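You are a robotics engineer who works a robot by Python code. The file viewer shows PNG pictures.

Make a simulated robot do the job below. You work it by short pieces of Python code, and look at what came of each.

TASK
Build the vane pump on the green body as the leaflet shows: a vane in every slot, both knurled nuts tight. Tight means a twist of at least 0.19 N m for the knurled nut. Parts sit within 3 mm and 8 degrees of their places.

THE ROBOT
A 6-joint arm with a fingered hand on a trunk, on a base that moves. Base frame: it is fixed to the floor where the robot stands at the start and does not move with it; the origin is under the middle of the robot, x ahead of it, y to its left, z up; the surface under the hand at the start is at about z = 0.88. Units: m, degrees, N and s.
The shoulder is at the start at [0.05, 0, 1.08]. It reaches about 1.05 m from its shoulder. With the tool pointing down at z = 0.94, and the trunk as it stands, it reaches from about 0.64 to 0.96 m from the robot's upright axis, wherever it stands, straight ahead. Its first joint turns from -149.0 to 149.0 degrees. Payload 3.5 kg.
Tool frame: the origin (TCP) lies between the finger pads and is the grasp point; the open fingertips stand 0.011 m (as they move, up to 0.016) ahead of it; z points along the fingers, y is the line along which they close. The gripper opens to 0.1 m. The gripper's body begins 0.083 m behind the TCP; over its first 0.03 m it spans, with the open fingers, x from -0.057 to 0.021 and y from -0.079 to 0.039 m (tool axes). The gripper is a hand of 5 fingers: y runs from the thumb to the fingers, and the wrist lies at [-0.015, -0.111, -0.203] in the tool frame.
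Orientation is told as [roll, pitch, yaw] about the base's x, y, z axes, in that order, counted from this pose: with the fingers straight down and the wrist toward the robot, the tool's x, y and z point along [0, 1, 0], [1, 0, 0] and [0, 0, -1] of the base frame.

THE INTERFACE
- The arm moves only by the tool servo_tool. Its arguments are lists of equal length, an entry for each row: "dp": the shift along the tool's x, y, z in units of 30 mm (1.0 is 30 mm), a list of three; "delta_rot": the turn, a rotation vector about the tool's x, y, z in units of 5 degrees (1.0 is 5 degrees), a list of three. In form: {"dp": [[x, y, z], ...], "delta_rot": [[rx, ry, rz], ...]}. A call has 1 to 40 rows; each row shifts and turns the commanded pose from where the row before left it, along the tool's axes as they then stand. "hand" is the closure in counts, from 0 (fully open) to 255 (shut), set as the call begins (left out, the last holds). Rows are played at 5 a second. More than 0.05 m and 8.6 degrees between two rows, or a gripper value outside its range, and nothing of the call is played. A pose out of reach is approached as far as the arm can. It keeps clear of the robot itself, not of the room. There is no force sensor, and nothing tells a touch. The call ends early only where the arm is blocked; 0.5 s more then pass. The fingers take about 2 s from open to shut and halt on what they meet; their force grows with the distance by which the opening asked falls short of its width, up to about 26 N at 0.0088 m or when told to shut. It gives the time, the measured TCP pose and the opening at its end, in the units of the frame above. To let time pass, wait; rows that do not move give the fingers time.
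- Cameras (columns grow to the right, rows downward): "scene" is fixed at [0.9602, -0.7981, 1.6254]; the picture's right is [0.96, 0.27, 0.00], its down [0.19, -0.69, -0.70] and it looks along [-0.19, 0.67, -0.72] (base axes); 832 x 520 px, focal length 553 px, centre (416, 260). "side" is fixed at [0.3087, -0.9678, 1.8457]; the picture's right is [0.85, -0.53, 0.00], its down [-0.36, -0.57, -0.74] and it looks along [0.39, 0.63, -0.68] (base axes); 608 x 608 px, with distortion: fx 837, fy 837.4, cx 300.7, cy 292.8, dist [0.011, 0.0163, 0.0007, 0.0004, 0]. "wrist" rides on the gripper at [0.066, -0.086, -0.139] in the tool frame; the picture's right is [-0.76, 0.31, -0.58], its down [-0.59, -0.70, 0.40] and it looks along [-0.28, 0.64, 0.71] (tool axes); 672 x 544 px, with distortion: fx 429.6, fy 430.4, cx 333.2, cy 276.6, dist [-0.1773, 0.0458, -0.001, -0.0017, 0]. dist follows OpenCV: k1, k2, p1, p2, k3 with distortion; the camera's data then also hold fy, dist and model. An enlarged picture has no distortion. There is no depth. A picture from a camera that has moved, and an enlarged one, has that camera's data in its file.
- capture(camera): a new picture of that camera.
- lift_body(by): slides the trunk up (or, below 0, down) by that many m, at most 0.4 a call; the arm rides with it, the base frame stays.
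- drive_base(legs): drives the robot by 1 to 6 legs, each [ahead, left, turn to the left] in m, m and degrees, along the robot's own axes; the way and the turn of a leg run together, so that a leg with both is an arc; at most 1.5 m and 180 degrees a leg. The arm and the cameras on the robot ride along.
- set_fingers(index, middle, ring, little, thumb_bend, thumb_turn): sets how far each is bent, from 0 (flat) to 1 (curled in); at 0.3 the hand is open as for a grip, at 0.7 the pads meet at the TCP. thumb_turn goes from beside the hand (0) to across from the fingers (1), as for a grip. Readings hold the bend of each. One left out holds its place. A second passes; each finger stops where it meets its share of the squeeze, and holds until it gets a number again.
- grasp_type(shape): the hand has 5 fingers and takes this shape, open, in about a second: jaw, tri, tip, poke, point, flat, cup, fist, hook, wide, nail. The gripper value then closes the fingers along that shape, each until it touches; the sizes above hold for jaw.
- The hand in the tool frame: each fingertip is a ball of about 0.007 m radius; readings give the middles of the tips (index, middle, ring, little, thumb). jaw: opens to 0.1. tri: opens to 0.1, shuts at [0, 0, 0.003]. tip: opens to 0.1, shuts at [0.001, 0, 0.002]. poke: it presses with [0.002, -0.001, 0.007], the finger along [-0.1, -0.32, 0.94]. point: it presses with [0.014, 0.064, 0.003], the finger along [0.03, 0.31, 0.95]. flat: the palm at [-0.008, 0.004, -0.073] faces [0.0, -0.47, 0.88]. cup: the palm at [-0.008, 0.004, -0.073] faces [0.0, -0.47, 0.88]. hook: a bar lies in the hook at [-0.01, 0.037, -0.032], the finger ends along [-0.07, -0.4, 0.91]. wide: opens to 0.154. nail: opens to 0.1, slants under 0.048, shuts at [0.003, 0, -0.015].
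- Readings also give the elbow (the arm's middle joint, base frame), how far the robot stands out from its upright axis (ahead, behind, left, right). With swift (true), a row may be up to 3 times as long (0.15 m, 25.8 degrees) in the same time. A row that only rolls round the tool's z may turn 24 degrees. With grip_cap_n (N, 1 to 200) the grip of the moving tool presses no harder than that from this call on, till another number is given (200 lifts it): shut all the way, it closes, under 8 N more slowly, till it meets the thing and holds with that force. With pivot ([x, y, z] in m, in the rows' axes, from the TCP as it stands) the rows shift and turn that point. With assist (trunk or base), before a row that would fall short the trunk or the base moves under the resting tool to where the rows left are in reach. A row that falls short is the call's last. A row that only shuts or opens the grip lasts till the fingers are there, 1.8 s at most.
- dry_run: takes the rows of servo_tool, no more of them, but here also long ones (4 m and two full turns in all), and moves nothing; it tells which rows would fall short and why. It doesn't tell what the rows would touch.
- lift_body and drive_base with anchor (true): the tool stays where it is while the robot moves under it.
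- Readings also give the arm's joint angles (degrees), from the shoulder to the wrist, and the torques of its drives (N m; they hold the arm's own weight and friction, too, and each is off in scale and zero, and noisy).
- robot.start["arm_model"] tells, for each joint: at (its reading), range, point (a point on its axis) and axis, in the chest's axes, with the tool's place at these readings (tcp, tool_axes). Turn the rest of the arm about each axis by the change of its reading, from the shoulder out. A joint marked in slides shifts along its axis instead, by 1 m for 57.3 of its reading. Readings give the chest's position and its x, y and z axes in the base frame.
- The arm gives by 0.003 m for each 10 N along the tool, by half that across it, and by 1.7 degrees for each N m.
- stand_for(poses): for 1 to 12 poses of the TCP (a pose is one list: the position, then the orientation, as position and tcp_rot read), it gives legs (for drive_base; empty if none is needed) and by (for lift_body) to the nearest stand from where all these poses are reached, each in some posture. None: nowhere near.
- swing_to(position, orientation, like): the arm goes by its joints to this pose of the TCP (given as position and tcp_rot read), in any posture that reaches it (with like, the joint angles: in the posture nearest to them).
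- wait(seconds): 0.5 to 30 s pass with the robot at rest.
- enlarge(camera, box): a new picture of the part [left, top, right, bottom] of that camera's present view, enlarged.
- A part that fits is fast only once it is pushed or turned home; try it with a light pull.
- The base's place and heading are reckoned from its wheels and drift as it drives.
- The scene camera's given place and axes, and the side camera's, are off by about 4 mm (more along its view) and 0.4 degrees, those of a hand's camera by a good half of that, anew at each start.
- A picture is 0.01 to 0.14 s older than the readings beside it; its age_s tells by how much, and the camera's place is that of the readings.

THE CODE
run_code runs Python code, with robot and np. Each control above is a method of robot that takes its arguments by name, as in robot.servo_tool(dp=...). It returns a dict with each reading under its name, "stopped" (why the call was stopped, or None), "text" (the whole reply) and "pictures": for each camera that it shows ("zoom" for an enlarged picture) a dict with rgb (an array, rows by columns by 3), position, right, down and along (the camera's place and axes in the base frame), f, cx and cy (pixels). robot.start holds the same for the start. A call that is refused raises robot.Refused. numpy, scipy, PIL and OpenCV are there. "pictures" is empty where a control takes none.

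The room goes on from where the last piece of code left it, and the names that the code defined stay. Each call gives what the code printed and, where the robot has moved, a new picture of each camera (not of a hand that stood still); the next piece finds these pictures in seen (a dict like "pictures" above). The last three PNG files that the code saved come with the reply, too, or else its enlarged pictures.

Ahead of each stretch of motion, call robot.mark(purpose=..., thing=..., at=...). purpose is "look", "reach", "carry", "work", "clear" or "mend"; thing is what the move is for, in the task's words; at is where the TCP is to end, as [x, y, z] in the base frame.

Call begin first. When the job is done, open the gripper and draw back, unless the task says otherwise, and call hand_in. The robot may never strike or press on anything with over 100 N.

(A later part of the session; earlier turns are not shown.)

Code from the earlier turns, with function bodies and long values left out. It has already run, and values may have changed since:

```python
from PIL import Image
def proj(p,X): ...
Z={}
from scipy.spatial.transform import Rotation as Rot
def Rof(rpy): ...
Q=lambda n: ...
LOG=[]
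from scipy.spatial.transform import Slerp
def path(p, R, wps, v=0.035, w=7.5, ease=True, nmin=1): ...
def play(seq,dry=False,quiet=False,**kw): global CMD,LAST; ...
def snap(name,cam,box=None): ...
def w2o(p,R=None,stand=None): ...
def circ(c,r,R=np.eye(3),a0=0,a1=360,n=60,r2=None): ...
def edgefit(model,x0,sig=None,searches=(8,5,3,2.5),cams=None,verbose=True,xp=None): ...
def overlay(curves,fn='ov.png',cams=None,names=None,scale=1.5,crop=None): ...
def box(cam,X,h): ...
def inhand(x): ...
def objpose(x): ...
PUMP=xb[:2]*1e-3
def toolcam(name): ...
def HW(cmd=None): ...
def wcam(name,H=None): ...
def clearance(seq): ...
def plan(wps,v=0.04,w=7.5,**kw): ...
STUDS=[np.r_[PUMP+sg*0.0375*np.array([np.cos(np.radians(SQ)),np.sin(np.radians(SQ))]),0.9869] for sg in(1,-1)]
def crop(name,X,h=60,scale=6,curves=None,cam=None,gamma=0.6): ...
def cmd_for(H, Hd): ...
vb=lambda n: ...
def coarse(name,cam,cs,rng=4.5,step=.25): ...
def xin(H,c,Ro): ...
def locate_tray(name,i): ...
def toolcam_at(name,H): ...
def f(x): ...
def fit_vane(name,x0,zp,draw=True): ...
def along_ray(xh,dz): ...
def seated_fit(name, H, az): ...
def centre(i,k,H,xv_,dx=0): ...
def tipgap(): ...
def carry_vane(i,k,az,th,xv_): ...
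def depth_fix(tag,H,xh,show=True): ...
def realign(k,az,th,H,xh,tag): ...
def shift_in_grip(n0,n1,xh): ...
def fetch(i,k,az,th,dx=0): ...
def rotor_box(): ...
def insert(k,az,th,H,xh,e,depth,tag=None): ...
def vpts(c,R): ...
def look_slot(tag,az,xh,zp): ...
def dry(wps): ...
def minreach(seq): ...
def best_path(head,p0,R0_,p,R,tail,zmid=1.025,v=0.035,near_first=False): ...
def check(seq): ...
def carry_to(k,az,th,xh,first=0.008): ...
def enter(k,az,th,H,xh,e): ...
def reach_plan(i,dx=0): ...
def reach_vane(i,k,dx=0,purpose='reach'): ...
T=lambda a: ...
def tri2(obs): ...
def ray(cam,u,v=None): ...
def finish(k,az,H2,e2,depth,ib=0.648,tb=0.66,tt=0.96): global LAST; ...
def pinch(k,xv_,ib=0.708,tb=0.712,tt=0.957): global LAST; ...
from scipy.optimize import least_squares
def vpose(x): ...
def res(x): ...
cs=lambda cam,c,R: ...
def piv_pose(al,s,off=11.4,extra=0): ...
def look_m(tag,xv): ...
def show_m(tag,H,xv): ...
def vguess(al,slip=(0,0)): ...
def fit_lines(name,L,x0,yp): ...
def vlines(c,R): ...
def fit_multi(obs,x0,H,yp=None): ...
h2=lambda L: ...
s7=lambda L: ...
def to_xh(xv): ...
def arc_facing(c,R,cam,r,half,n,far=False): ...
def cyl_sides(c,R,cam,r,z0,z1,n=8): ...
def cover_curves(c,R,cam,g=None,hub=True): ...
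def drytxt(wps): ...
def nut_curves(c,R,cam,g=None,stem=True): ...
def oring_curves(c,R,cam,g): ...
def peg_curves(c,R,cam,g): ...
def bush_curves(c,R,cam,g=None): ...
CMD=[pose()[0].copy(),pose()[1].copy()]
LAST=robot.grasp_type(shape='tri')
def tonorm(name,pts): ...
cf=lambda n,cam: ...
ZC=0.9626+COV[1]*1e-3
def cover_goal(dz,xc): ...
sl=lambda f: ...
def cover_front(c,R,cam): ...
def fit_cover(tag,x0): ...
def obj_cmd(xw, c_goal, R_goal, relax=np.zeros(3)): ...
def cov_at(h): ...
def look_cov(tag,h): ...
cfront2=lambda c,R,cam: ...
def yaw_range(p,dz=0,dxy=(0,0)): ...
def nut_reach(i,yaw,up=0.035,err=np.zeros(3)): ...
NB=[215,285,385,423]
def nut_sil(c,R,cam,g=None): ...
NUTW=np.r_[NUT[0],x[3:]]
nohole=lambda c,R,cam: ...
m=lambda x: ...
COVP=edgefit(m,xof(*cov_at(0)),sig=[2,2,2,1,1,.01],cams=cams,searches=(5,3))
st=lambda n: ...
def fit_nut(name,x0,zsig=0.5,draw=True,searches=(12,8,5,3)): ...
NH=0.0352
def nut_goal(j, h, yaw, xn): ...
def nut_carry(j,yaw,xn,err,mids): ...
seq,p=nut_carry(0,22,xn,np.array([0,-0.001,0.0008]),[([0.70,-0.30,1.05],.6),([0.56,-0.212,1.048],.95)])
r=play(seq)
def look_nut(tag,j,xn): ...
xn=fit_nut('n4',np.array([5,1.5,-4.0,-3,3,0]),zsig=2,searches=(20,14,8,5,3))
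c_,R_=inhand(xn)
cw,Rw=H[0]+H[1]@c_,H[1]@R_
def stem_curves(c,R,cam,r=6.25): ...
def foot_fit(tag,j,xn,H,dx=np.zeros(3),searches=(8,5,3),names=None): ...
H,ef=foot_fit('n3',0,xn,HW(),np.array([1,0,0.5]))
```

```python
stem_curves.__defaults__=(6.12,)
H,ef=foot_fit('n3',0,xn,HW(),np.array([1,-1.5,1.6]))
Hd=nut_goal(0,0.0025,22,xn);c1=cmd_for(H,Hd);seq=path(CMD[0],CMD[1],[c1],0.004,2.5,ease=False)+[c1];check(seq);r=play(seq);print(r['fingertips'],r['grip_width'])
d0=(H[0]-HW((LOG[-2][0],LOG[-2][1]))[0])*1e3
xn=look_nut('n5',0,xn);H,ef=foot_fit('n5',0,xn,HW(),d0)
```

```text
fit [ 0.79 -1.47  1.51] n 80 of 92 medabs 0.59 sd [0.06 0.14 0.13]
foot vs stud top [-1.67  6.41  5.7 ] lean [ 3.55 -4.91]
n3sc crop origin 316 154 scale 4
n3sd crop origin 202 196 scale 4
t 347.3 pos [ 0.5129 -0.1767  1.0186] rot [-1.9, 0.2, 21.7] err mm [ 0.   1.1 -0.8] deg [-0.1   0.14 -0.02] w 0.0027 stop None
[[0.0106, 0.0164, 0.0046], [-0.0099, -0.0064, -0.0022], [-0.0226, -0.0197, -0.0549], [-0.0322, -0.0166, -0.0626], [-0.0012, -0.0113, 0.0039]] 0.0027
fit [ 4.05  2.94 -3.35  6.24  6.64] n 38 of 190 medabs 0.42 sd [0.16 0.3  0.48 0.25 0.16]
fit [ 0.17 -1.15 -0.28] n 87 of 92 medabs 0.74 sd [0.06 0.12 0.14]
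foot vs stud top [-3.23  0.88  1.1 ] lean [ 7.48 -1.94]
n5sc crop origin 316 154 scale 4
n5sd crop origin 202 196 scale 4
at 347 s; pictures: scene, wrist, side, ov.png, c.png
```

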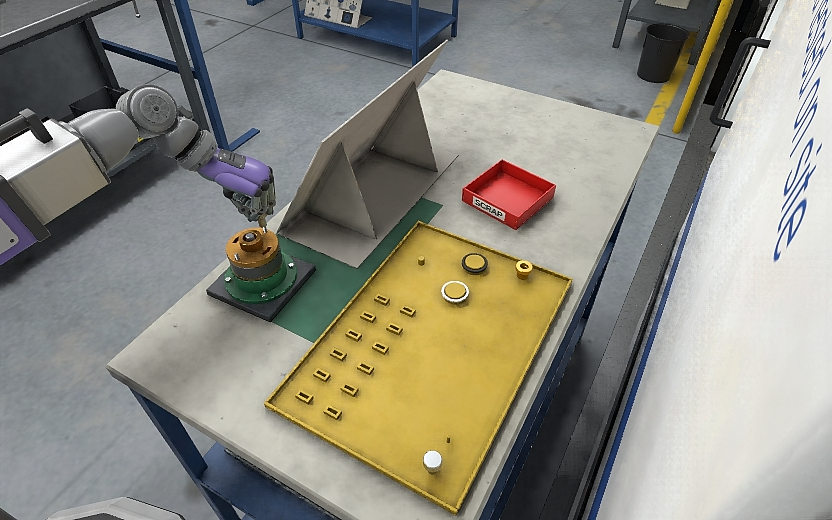

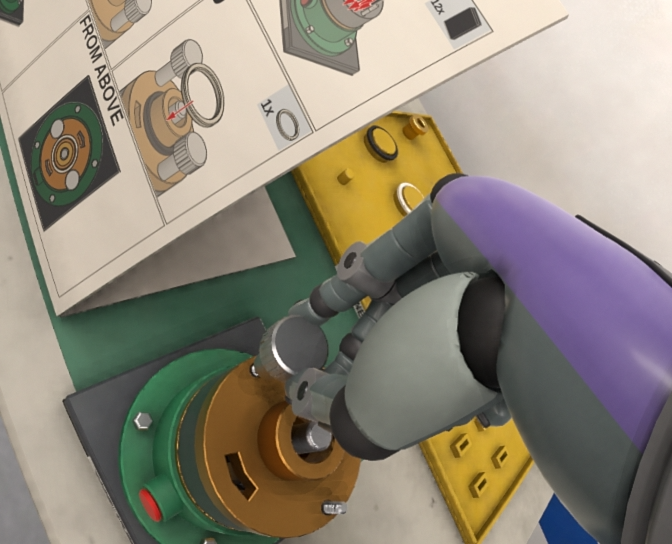

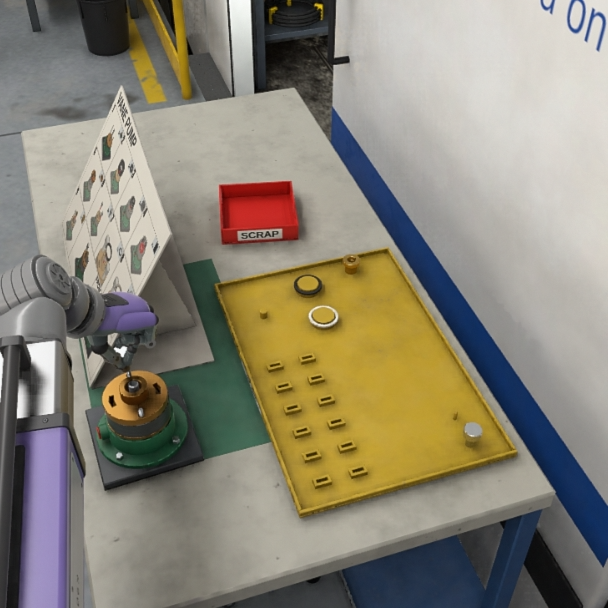

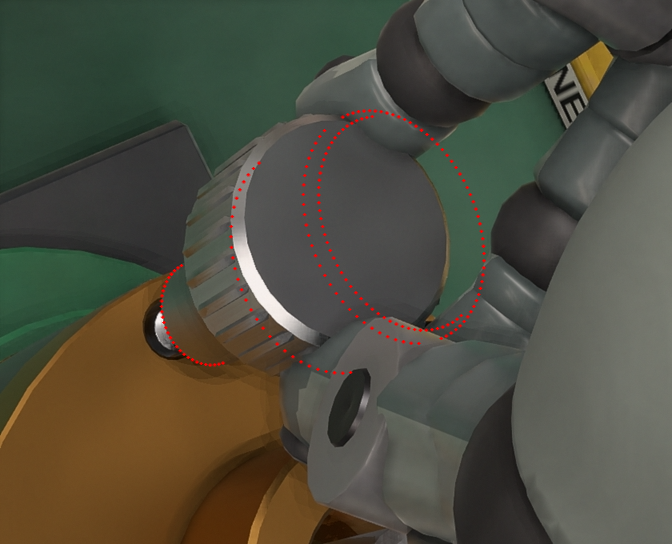

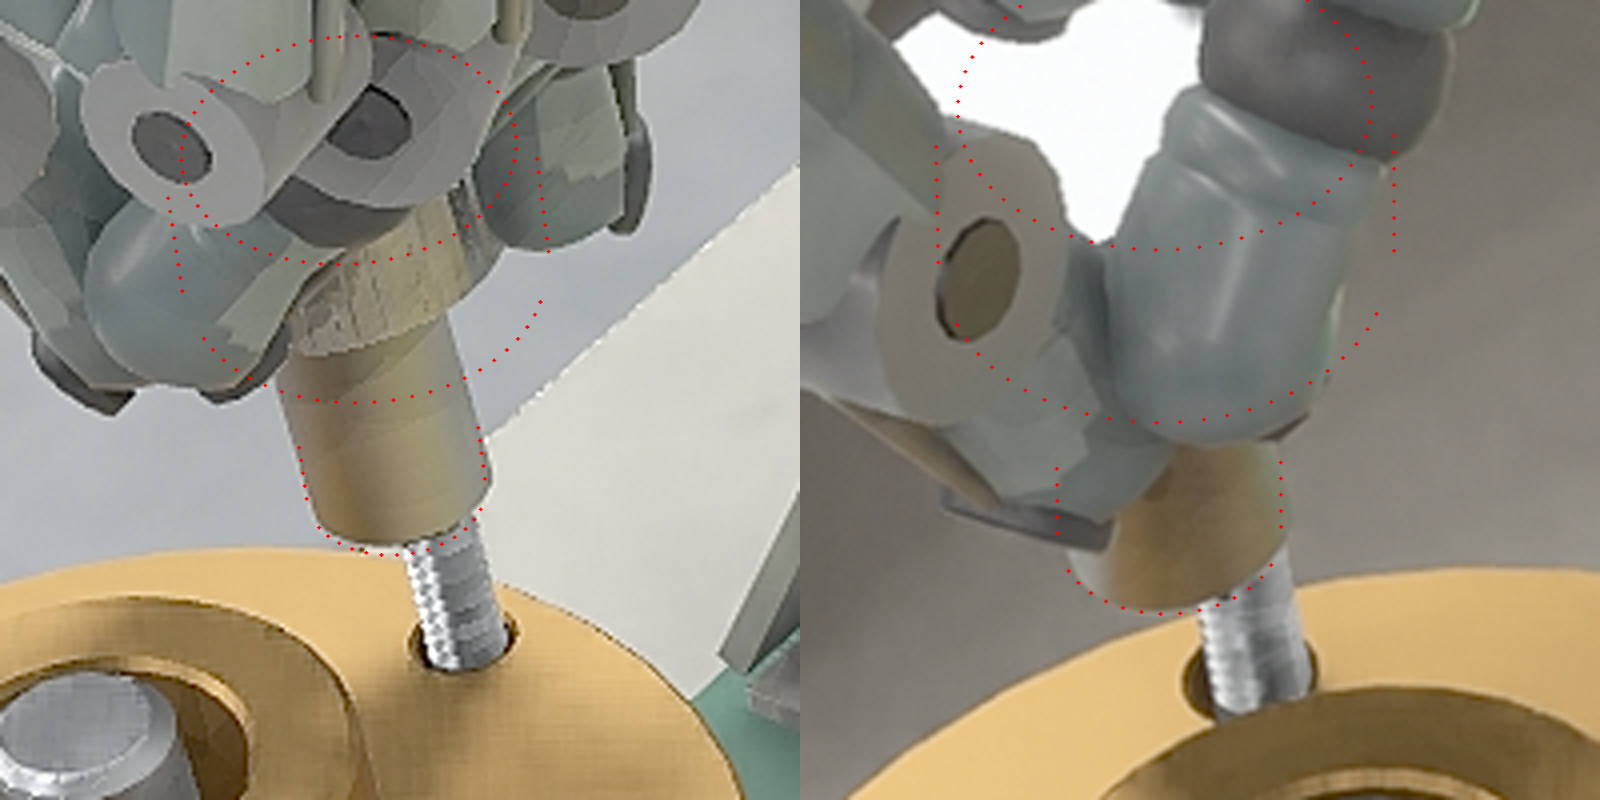

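```python
MN=[tonorm('n5',p_) for p_ in([(275,420),(280,370),(330,330),(370,310),(430,310),(450,280),(490,245),(560,200),(672,100),(672,544),(250,544)],[(335,108),(360,130),(410,162),(460,150),(672,100),(672,0),(400,0)])]
xn=fit_nut('n5',np.array([9,-0.5,-3.5,-1,-3,0]),zsig=1.5,searches=(20,14,8,5,3));H,ef=foot_fit('n5',0,xn,HW(),np.array([0.5,-1,0.5]));print(LAST['bend'])
```

```text
fit [ 8.25  0.43 -1.67  1.78 -0.81] n 82 of 190 medabs 0.71 sd [0.08 0.13 0.2  0.12 0.13]
fit [ 0.23 -1.1   1.59] n 86 of 92 medabs 0.64 sd [0.07 0.13 0.14]
foot vs stud top [-2.8   0.61  0.88] lean [0.57 3.3 ]
n5sc crop origin 316 154 scale 4
n5sd crop origin 202 196 scale 4
[0.61, 0.76, 1.0, 1.0, 0.68, 1.0]
at 347 s; pictures: ov.png, c.png
```

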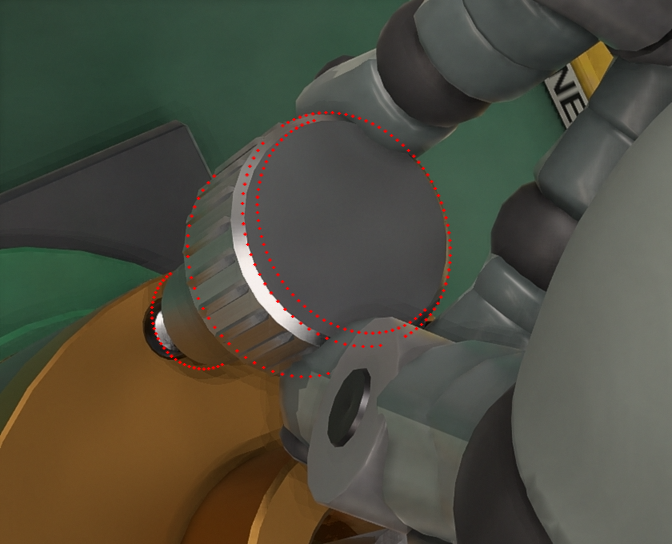

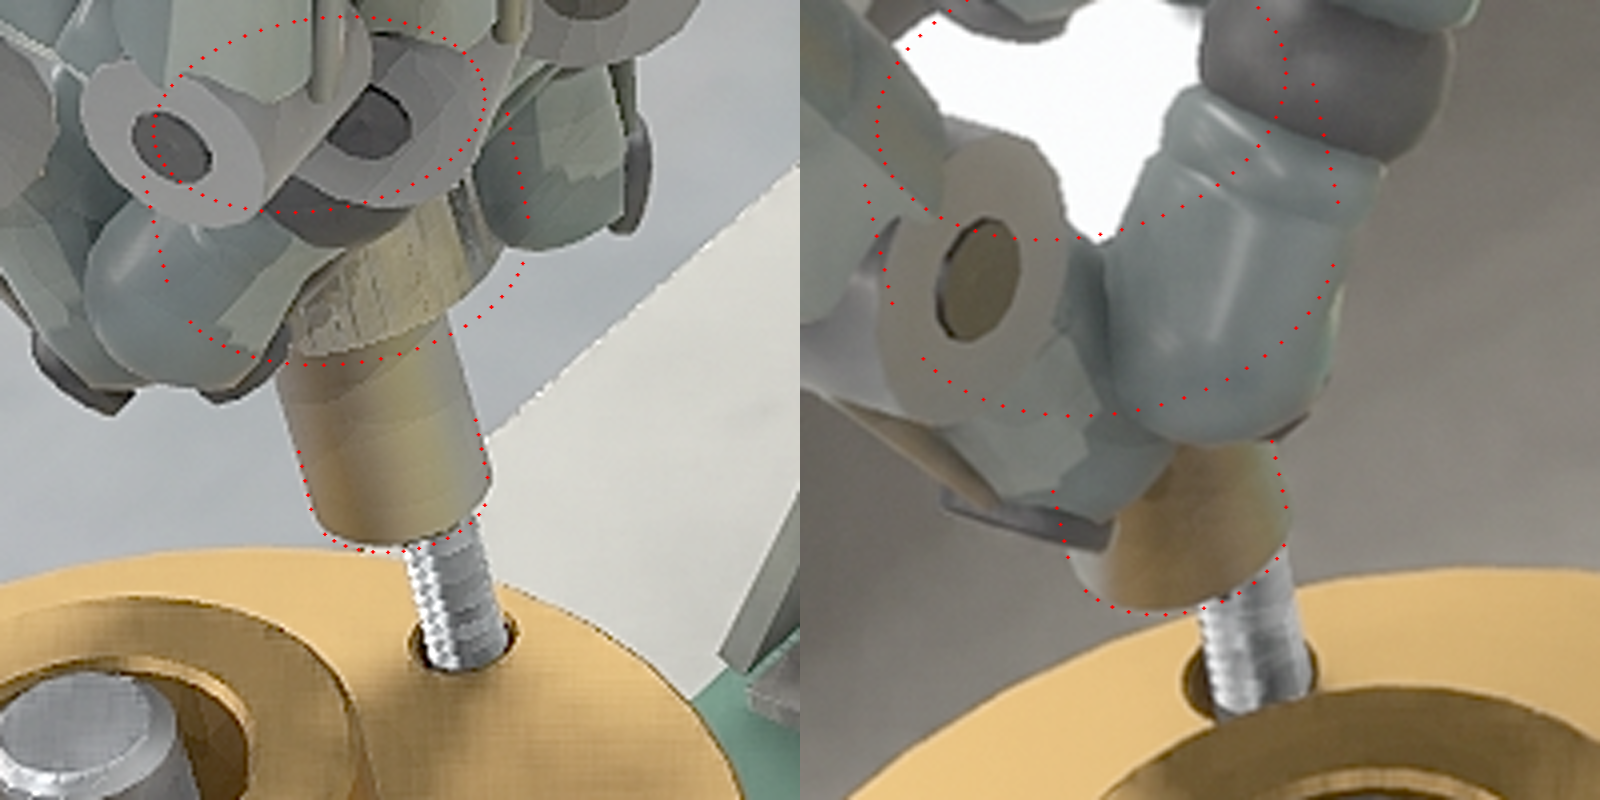

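```python
def ptfit(name,pairs,cf,x0,sig):
    q=toolcam(name)
    def res(x):
        cs_=cf(x,q);o=[]
        for k,pts in pairs:
            uv=proj(q,cs_[k]);f=np.linspace(0,len(uv)-1,400);uv=np.stack([np.interp(f,np.arange(len(uv)),uv[:,a]) for a in(0,1)],1)
            o+=[np.linalg.norm(uv-p_,axis=1).min() for p_ in pts]
        return np.r_[o,(x-x0)/np.array(sig)]
    s=least_squares(res,x0);print(np.round(s.x,2),np.round(s.fun,1));return s.x
x=ptfit('n5',[(0,[(246,205),(255,265),(285,312),(325,335),(270,150)]),(2,[(340,115),(420,167),(447,230),(440,290)]),(4,[(162,305),(175,345),(205,363)]),(3,[(185,235),(200,300),(240,355)])],lambda x,q:nut_sil(*inhand(np.r_[x,0]),q,NUTW),np.array([9,-0.5,-3.,-1,-3]),[3,3,1,5,5])
xn=fit_nut('n5',np.r_[x,0],zsig=1.0,searches=(4,3));H,ef=foot_fit('n5',0,xn,HW(),np.array([0.3,-1.2,1]))
```

```text
[ 8.67 -0.47 -1.49 -2.33 -3.12] [ 0.5  1.2  3.3  1.4  0.9  1.7  0.3  0.3  1.5  0.7  1.5  1.5  0.6  5.9  3.  -0.1  0.   1.5 -0.3 -0. ]
fit [ 9.22 -1.36 -3.01 -2.4  -3.08] n 133 of 190 medabs 0.43 sd [0.06 0.09 0.16 0.1  0.09]
fit [-0.18 -1.12  0.21] n 86 of 92 medabs 0.52 sd [0.06 0.13 0.14]
foot vs stud top [-2.34  0.53  0.92] lean [-4.15  3.83]
n5sc crop origin 316 154 scale 4
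n5sd crop origin 202 196 scale 4
at 347 s; pictures: ov.png, c.png
```

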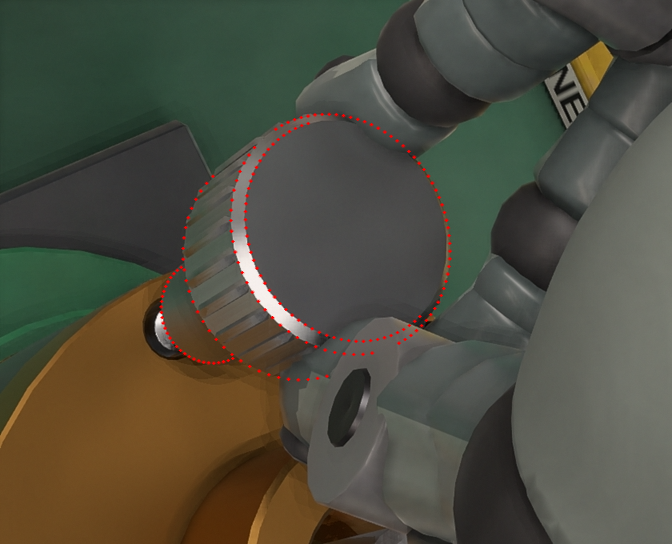

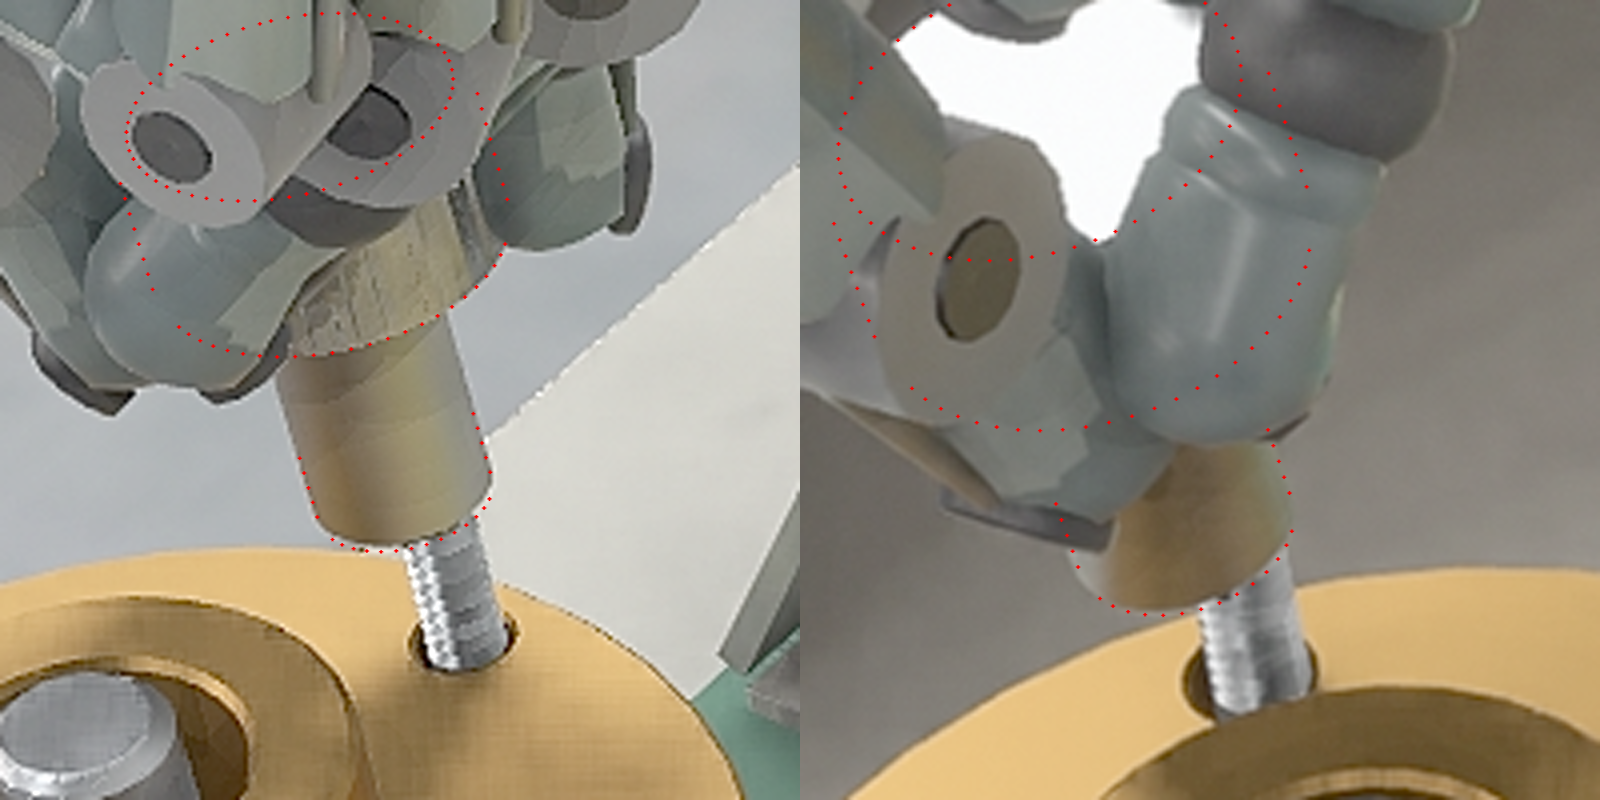

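```python
Hd=nut_goal(0,0.0012,21.7,xn);Hd=(Hd[0]+[0.00025,-0.0004,0],Hd[1]);c1=cmd_for(H,Hd)
seq=path(CMD[0],CMD[1],[c1],0.004,3.2,ease=False)+[(c1[0]-[0,0,d*1e-3],c1[1]) for d in(0.6,2.0,3.4,4.6)];print(len(seq));check(seq)
r=play(seq,grip_cap_n=6);print(r['fingertips'],r['grip_width'],r['joint torques'])
xn=look_nut('n6',0,xn);H,ef=foot_fit('n6',0,xn,HW(),np.array([0,-1.2,0.5]))
```

```text
6
t 348.7 pos [ 0.5183 -0.179   1.0167] rot [3.3, 2.3, 21.6] err mm [0.6 1.9 2.4] deg [ 0.1  -0.13  0.1 ] w 0.0042 stop None
[[0.0096, 0.0135, 0.0042], [-0.0096, 0.0013, 0.0022], [-0.0226, -0.0197, -0.0549], [-0.0322, -0.0166, -0.0626], [0.0007, -0.0149, 0.0036]] 0.0042 [0.32, 12.25, -1.31, 1.84, -0.1, 0.46, -0.06]
fit [ 8.62 -1.76 -2.62 -4.38 -4.15] n 50 of 190 medabs 0.89 sd [0.11 0.18 0.31 0.13 0.15]
fit [-0.88 -0.73 -0.52] n 40 of 92 medabs 1.14 sd [0.13 0.26 0.25]
foot vs stud top [ 0.74 -0.86 -4.51] lean [-2.23  0.27]
n6sc crop origin 316 154 scale 4
n6sd crop origin 202 196 scale 4
at 349 s; pictures: scene, wrist, side, ov.png, c.png
```

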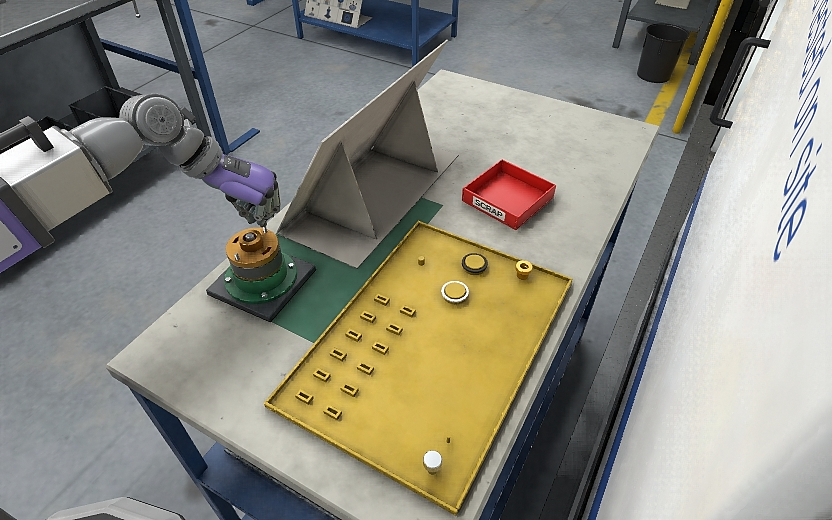

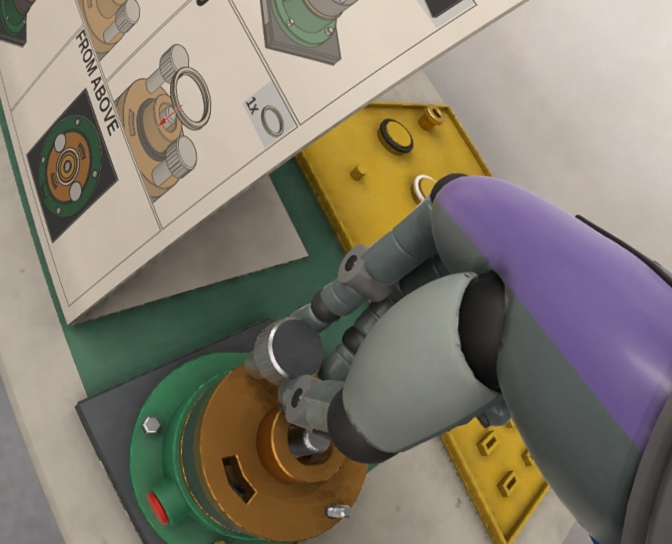

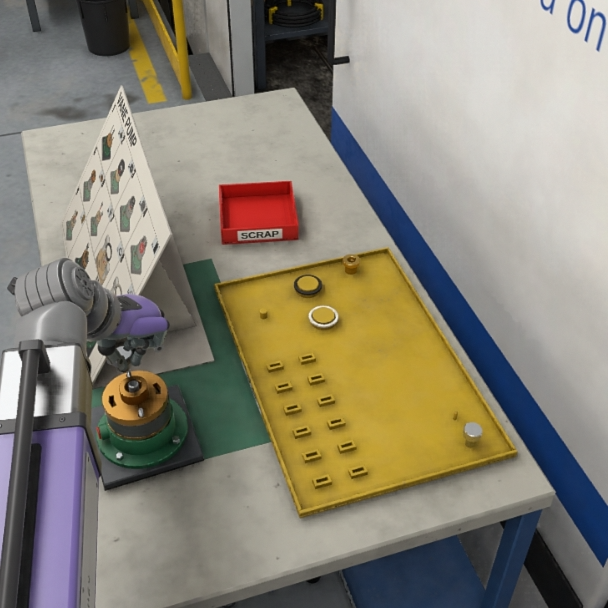

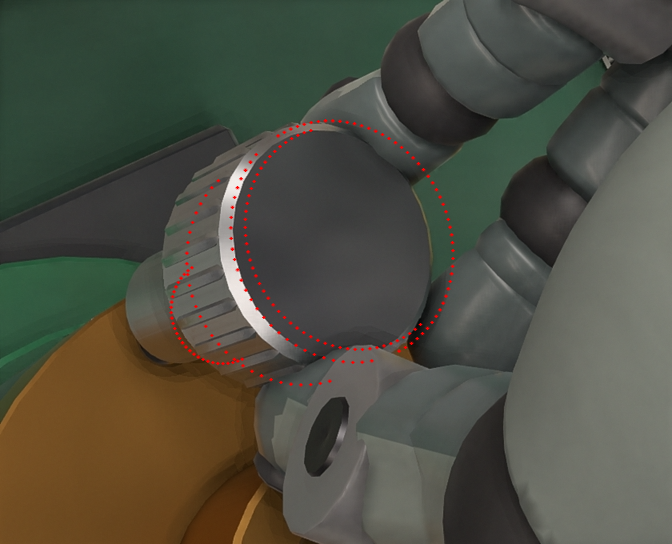

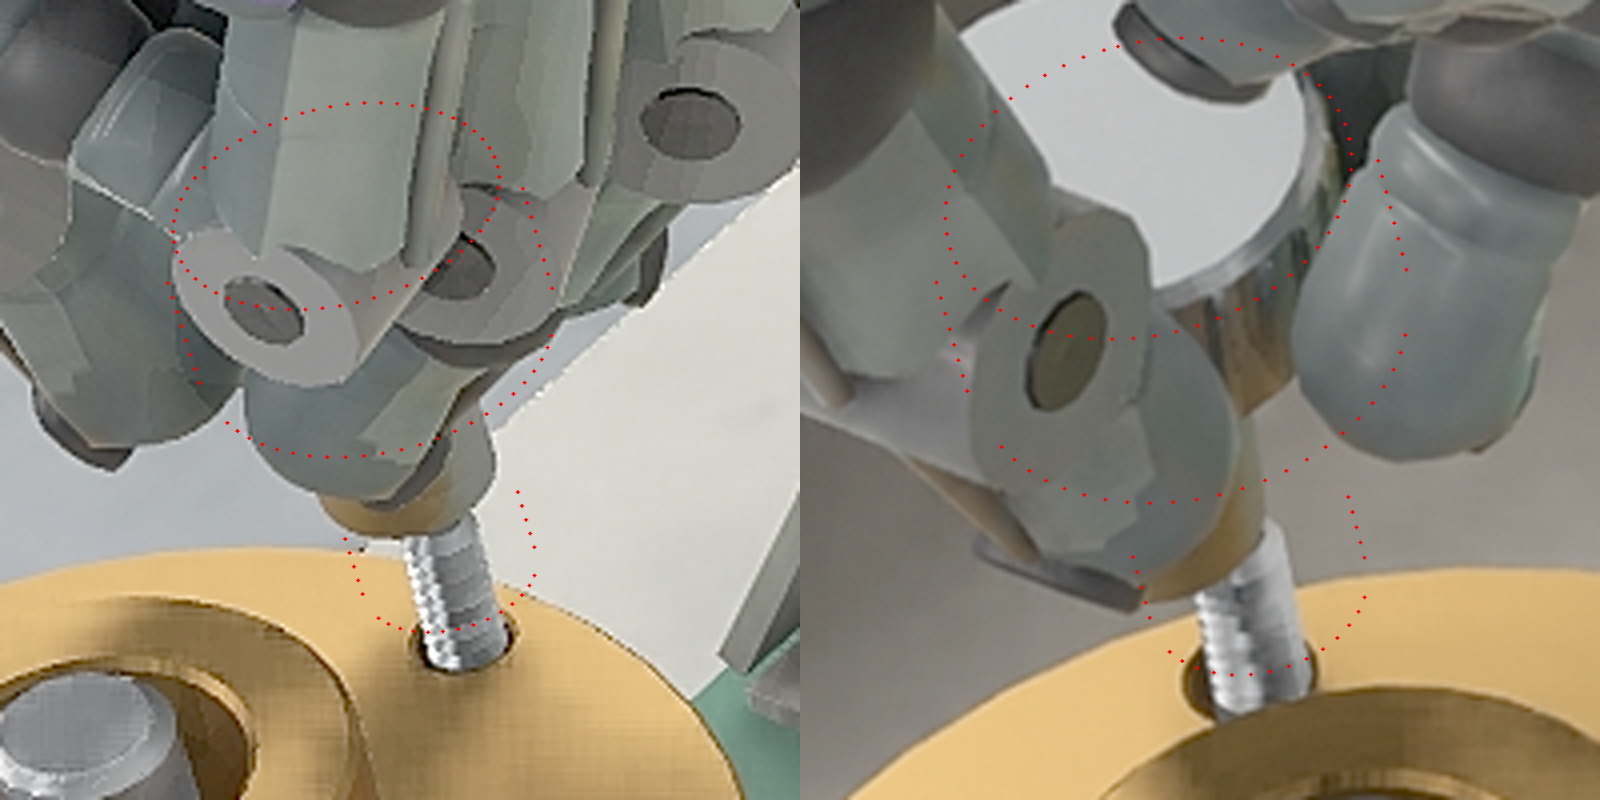

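```python
MN=[tonorm('n6',p_) for p_ in([(248,420),(255,385),(300,355),(360,338),(410,350),(420,310),(440,250),(490,210),(672,100),(672,544),(250,544)],[(325,118),(350,135),(410,190),(460,170),(672,100),(672,0),(400,0)])]
x=ptfit('n6',[(0,[(234,215),(240,275),(270,325),(300,350),(256,160)]),(2,[(300,124),(405,180),(429,235),(428,290)]),(4,[(127,290),(135,335),(165,362)]),(3,[(163,235),(175,310),(225,372)])],lambda x,q:nut_sil(*inhand(np.r_[x,0]),q,NUTW),np.array([10,-2,-3.5,-3,0]),[3,3,.3,5,5])
xn=fit_nut('n6',np.r_[x,0],zsig=1.0,searches=(4,3));H,ef=foot_fit('n6',0,xn,HW(),np.array([-1,0.,3]))
```

```text
[10.2  -3.82 -3.32 -2.69  2.11] [ 0.2  0.8  0.8  2.8  0.5  0.4  1.4  0.3  0.2  1.2  0.8  2.   1.   3.8  3.   0.1 -0.6  0.6  0.1  0.4]
fit [10.08 -3.75 -3.14 -2.78  2.52] n 141 of 190 medabs 0.43 sd [0.07 0.12 0.21 0.09 0.08]
fit [-1.14  0.59  2.  ] n 81 of 92 medabs 0.70 sd [0.06 0.13 0.14]
foot vs stud top [-4.29  4.5  -1.16] lean [ 1.71 -5.33]
n6sc crop origin 316 154 scale 4
n6sd crop origin 202 196 scale 4
at 349 s; pictures: ov.png, c.png
```

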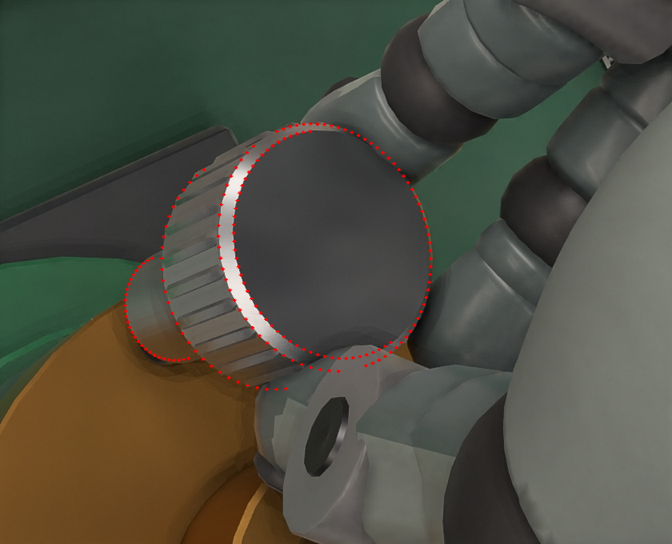

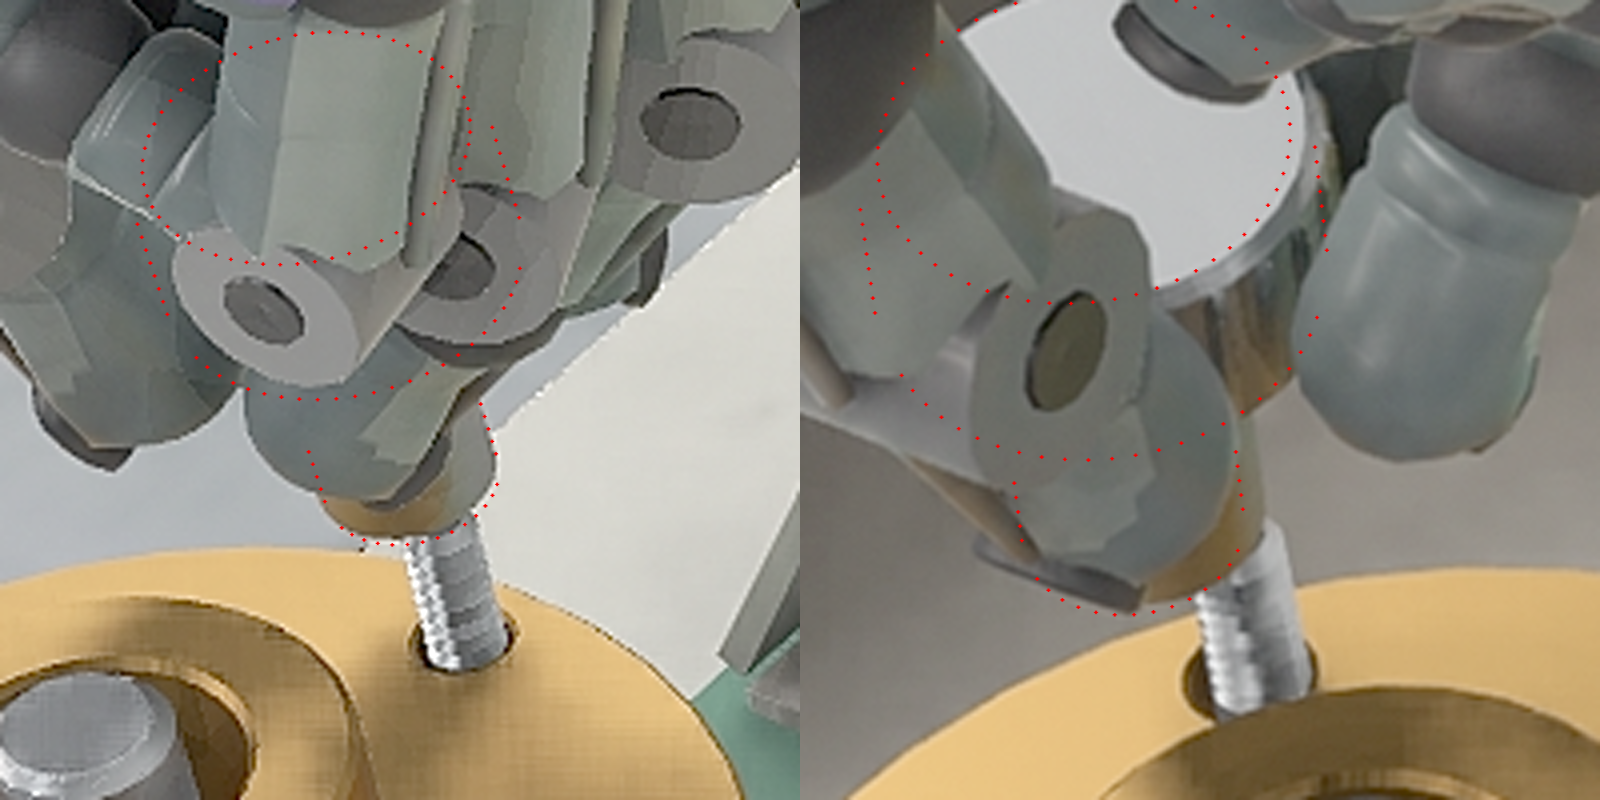

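```python
H=(HW()[0]+np.array([-0.2,0.0,0.9])*1e-3,HW()[1])   # where the hand will stand once unloaded
Hd=nut_goal(0,0.0022,21.7,xn);c1=cmd_for(H,Hd)
seq=[(CMD[0]+[0,0,c1[0][2]-CMD[0][2]-0.0005],CMD[1])]+path(CMD[0]*[1,1,0]+[0,0,c1[0][2]],CMD[1],[c1],0.004,3.2,ease=False);print(len(seq),np.round((c1[0]-CMD[0])*1e3,1));check(seq)
robot.mark(purpose='mend',thing='first knurled nut',at=c1[0].tolist())
r=play(seq);print(r['fingertips'],r['grip_width'],r['joint torques'])
xn=look_nut('n7',0,xn);H,ef=foot_fit('n7',0,xn,HW(),np.array([0,-0.5,0.8]))
```

```text
3 [ 2.4 -0.9  5.6]
t 349.6 pos [ 0.5224 -0.1809  1.0204] rot [-1.9, 3.0, 21.4] err mm [2.3 1.  0.5] deg [0.35 0.33 0.01] w 0.0041 stop None
[[0.0096, 0.0135, 0.0042], [-0.0096, 0.0013, 0.0022], [-0.0226, -0.0197, -0.0549], [-0.0322, -0.0166, -0.0626], [0.0006, -0.0153, 0.0036]] 0.0041 [-0.34, 17.27, -1.05, 1.74, -0.56, 0.54, 0.02]
fit [10.65 -3.99 -3.33 -2.54  3.13] n 147 of 190 medabs 0.44 sd [0.05 0.1  0.17 0.09 0.08]
fit [0.48 0.41 1.61] n 84 of 92 medabs 0.52 sd [0.05 0.12 0.13]
foot vs stud top [-0.02  1.16  3.08] lean [ 0.44 -0.48]
n7sc crop origin 316 154 scale 4
n7sd crop origin 202 196 scale 4
at 350 s; pictures: scene, wrist, side, ov.png, c.png
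```

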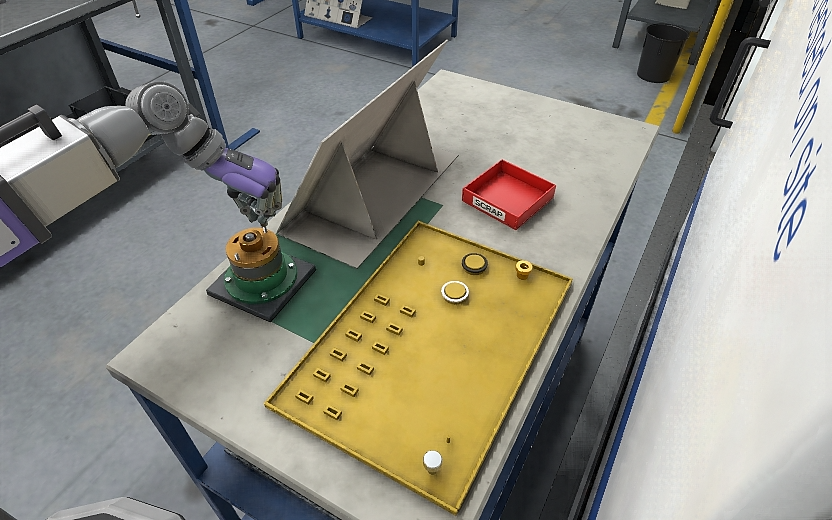

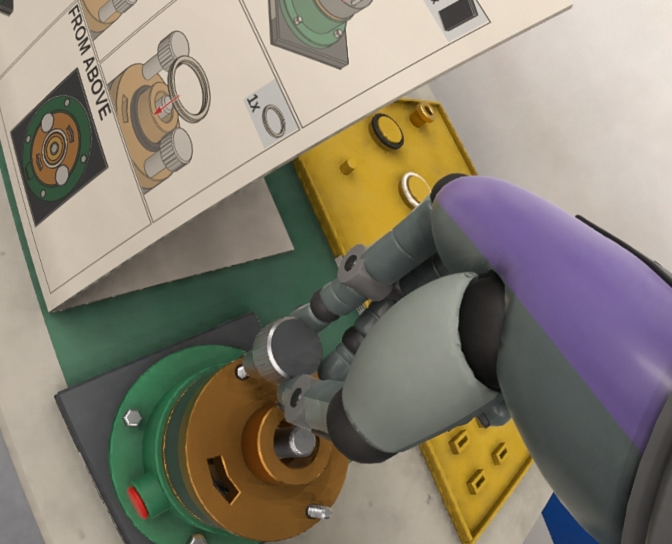

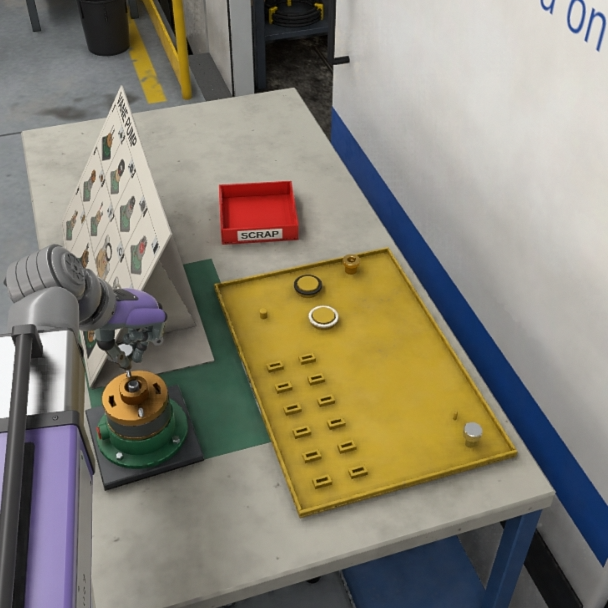

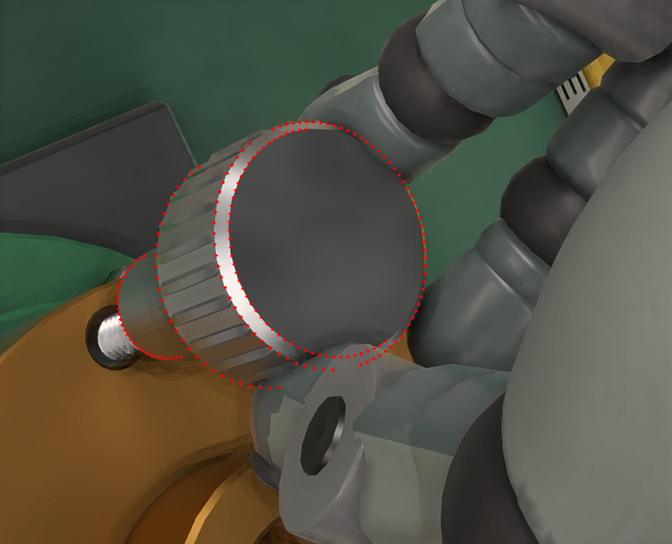

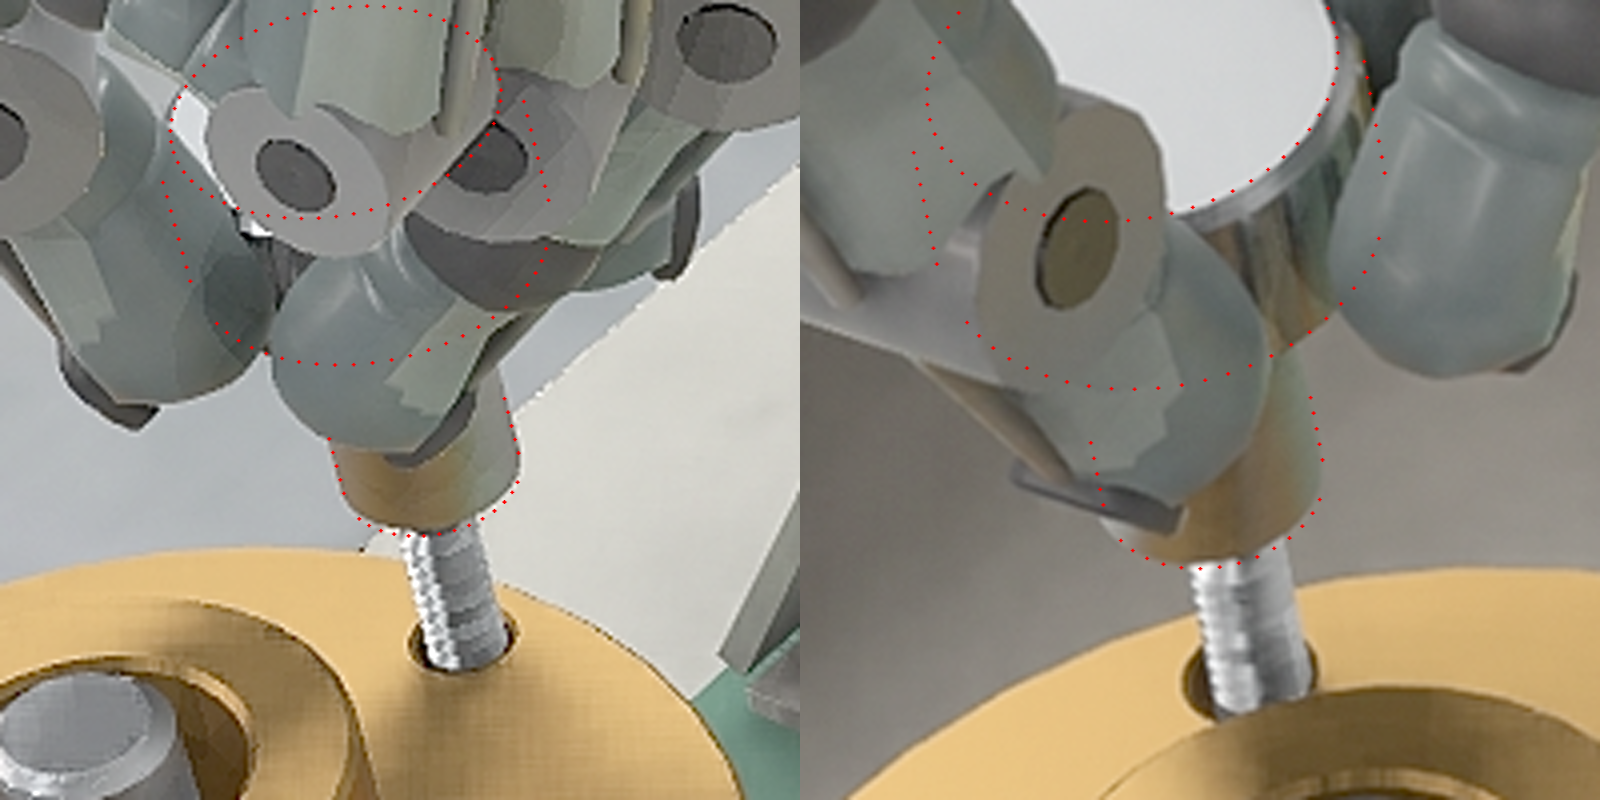

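```python
def stud_curves(j,cam,z0=0.9755,z1=0.983):
    c=np.r_[STUDS[j][:2],0];return cyl_sides(c,np.eye(3),cam,2.85,z0*1e3,z1*1e3,8)
cam=wcam('n7',H);cs_=stud_curves(0,cam)+[circ(np.r_[STUDS[0][:2],ZC],0.004,n=30)]
overlay([('n7',cv) for cv in cs_],'c.png',cams={'n7':cam},scale=2.5)
cam=wcam('n7b',H);overlay([('n7b',cv) for cv in cover_curves(*objpose(COVP),cam)+stud_curves(0,cam)+stud_curves(1,cam)+[circ(np.r_[PUMP,0.998],0.0056,n=24)]],'d.png',cams={'n7b':cam},scale=2)
```

```text
at 350 s; pictures: c.png, d.png
```

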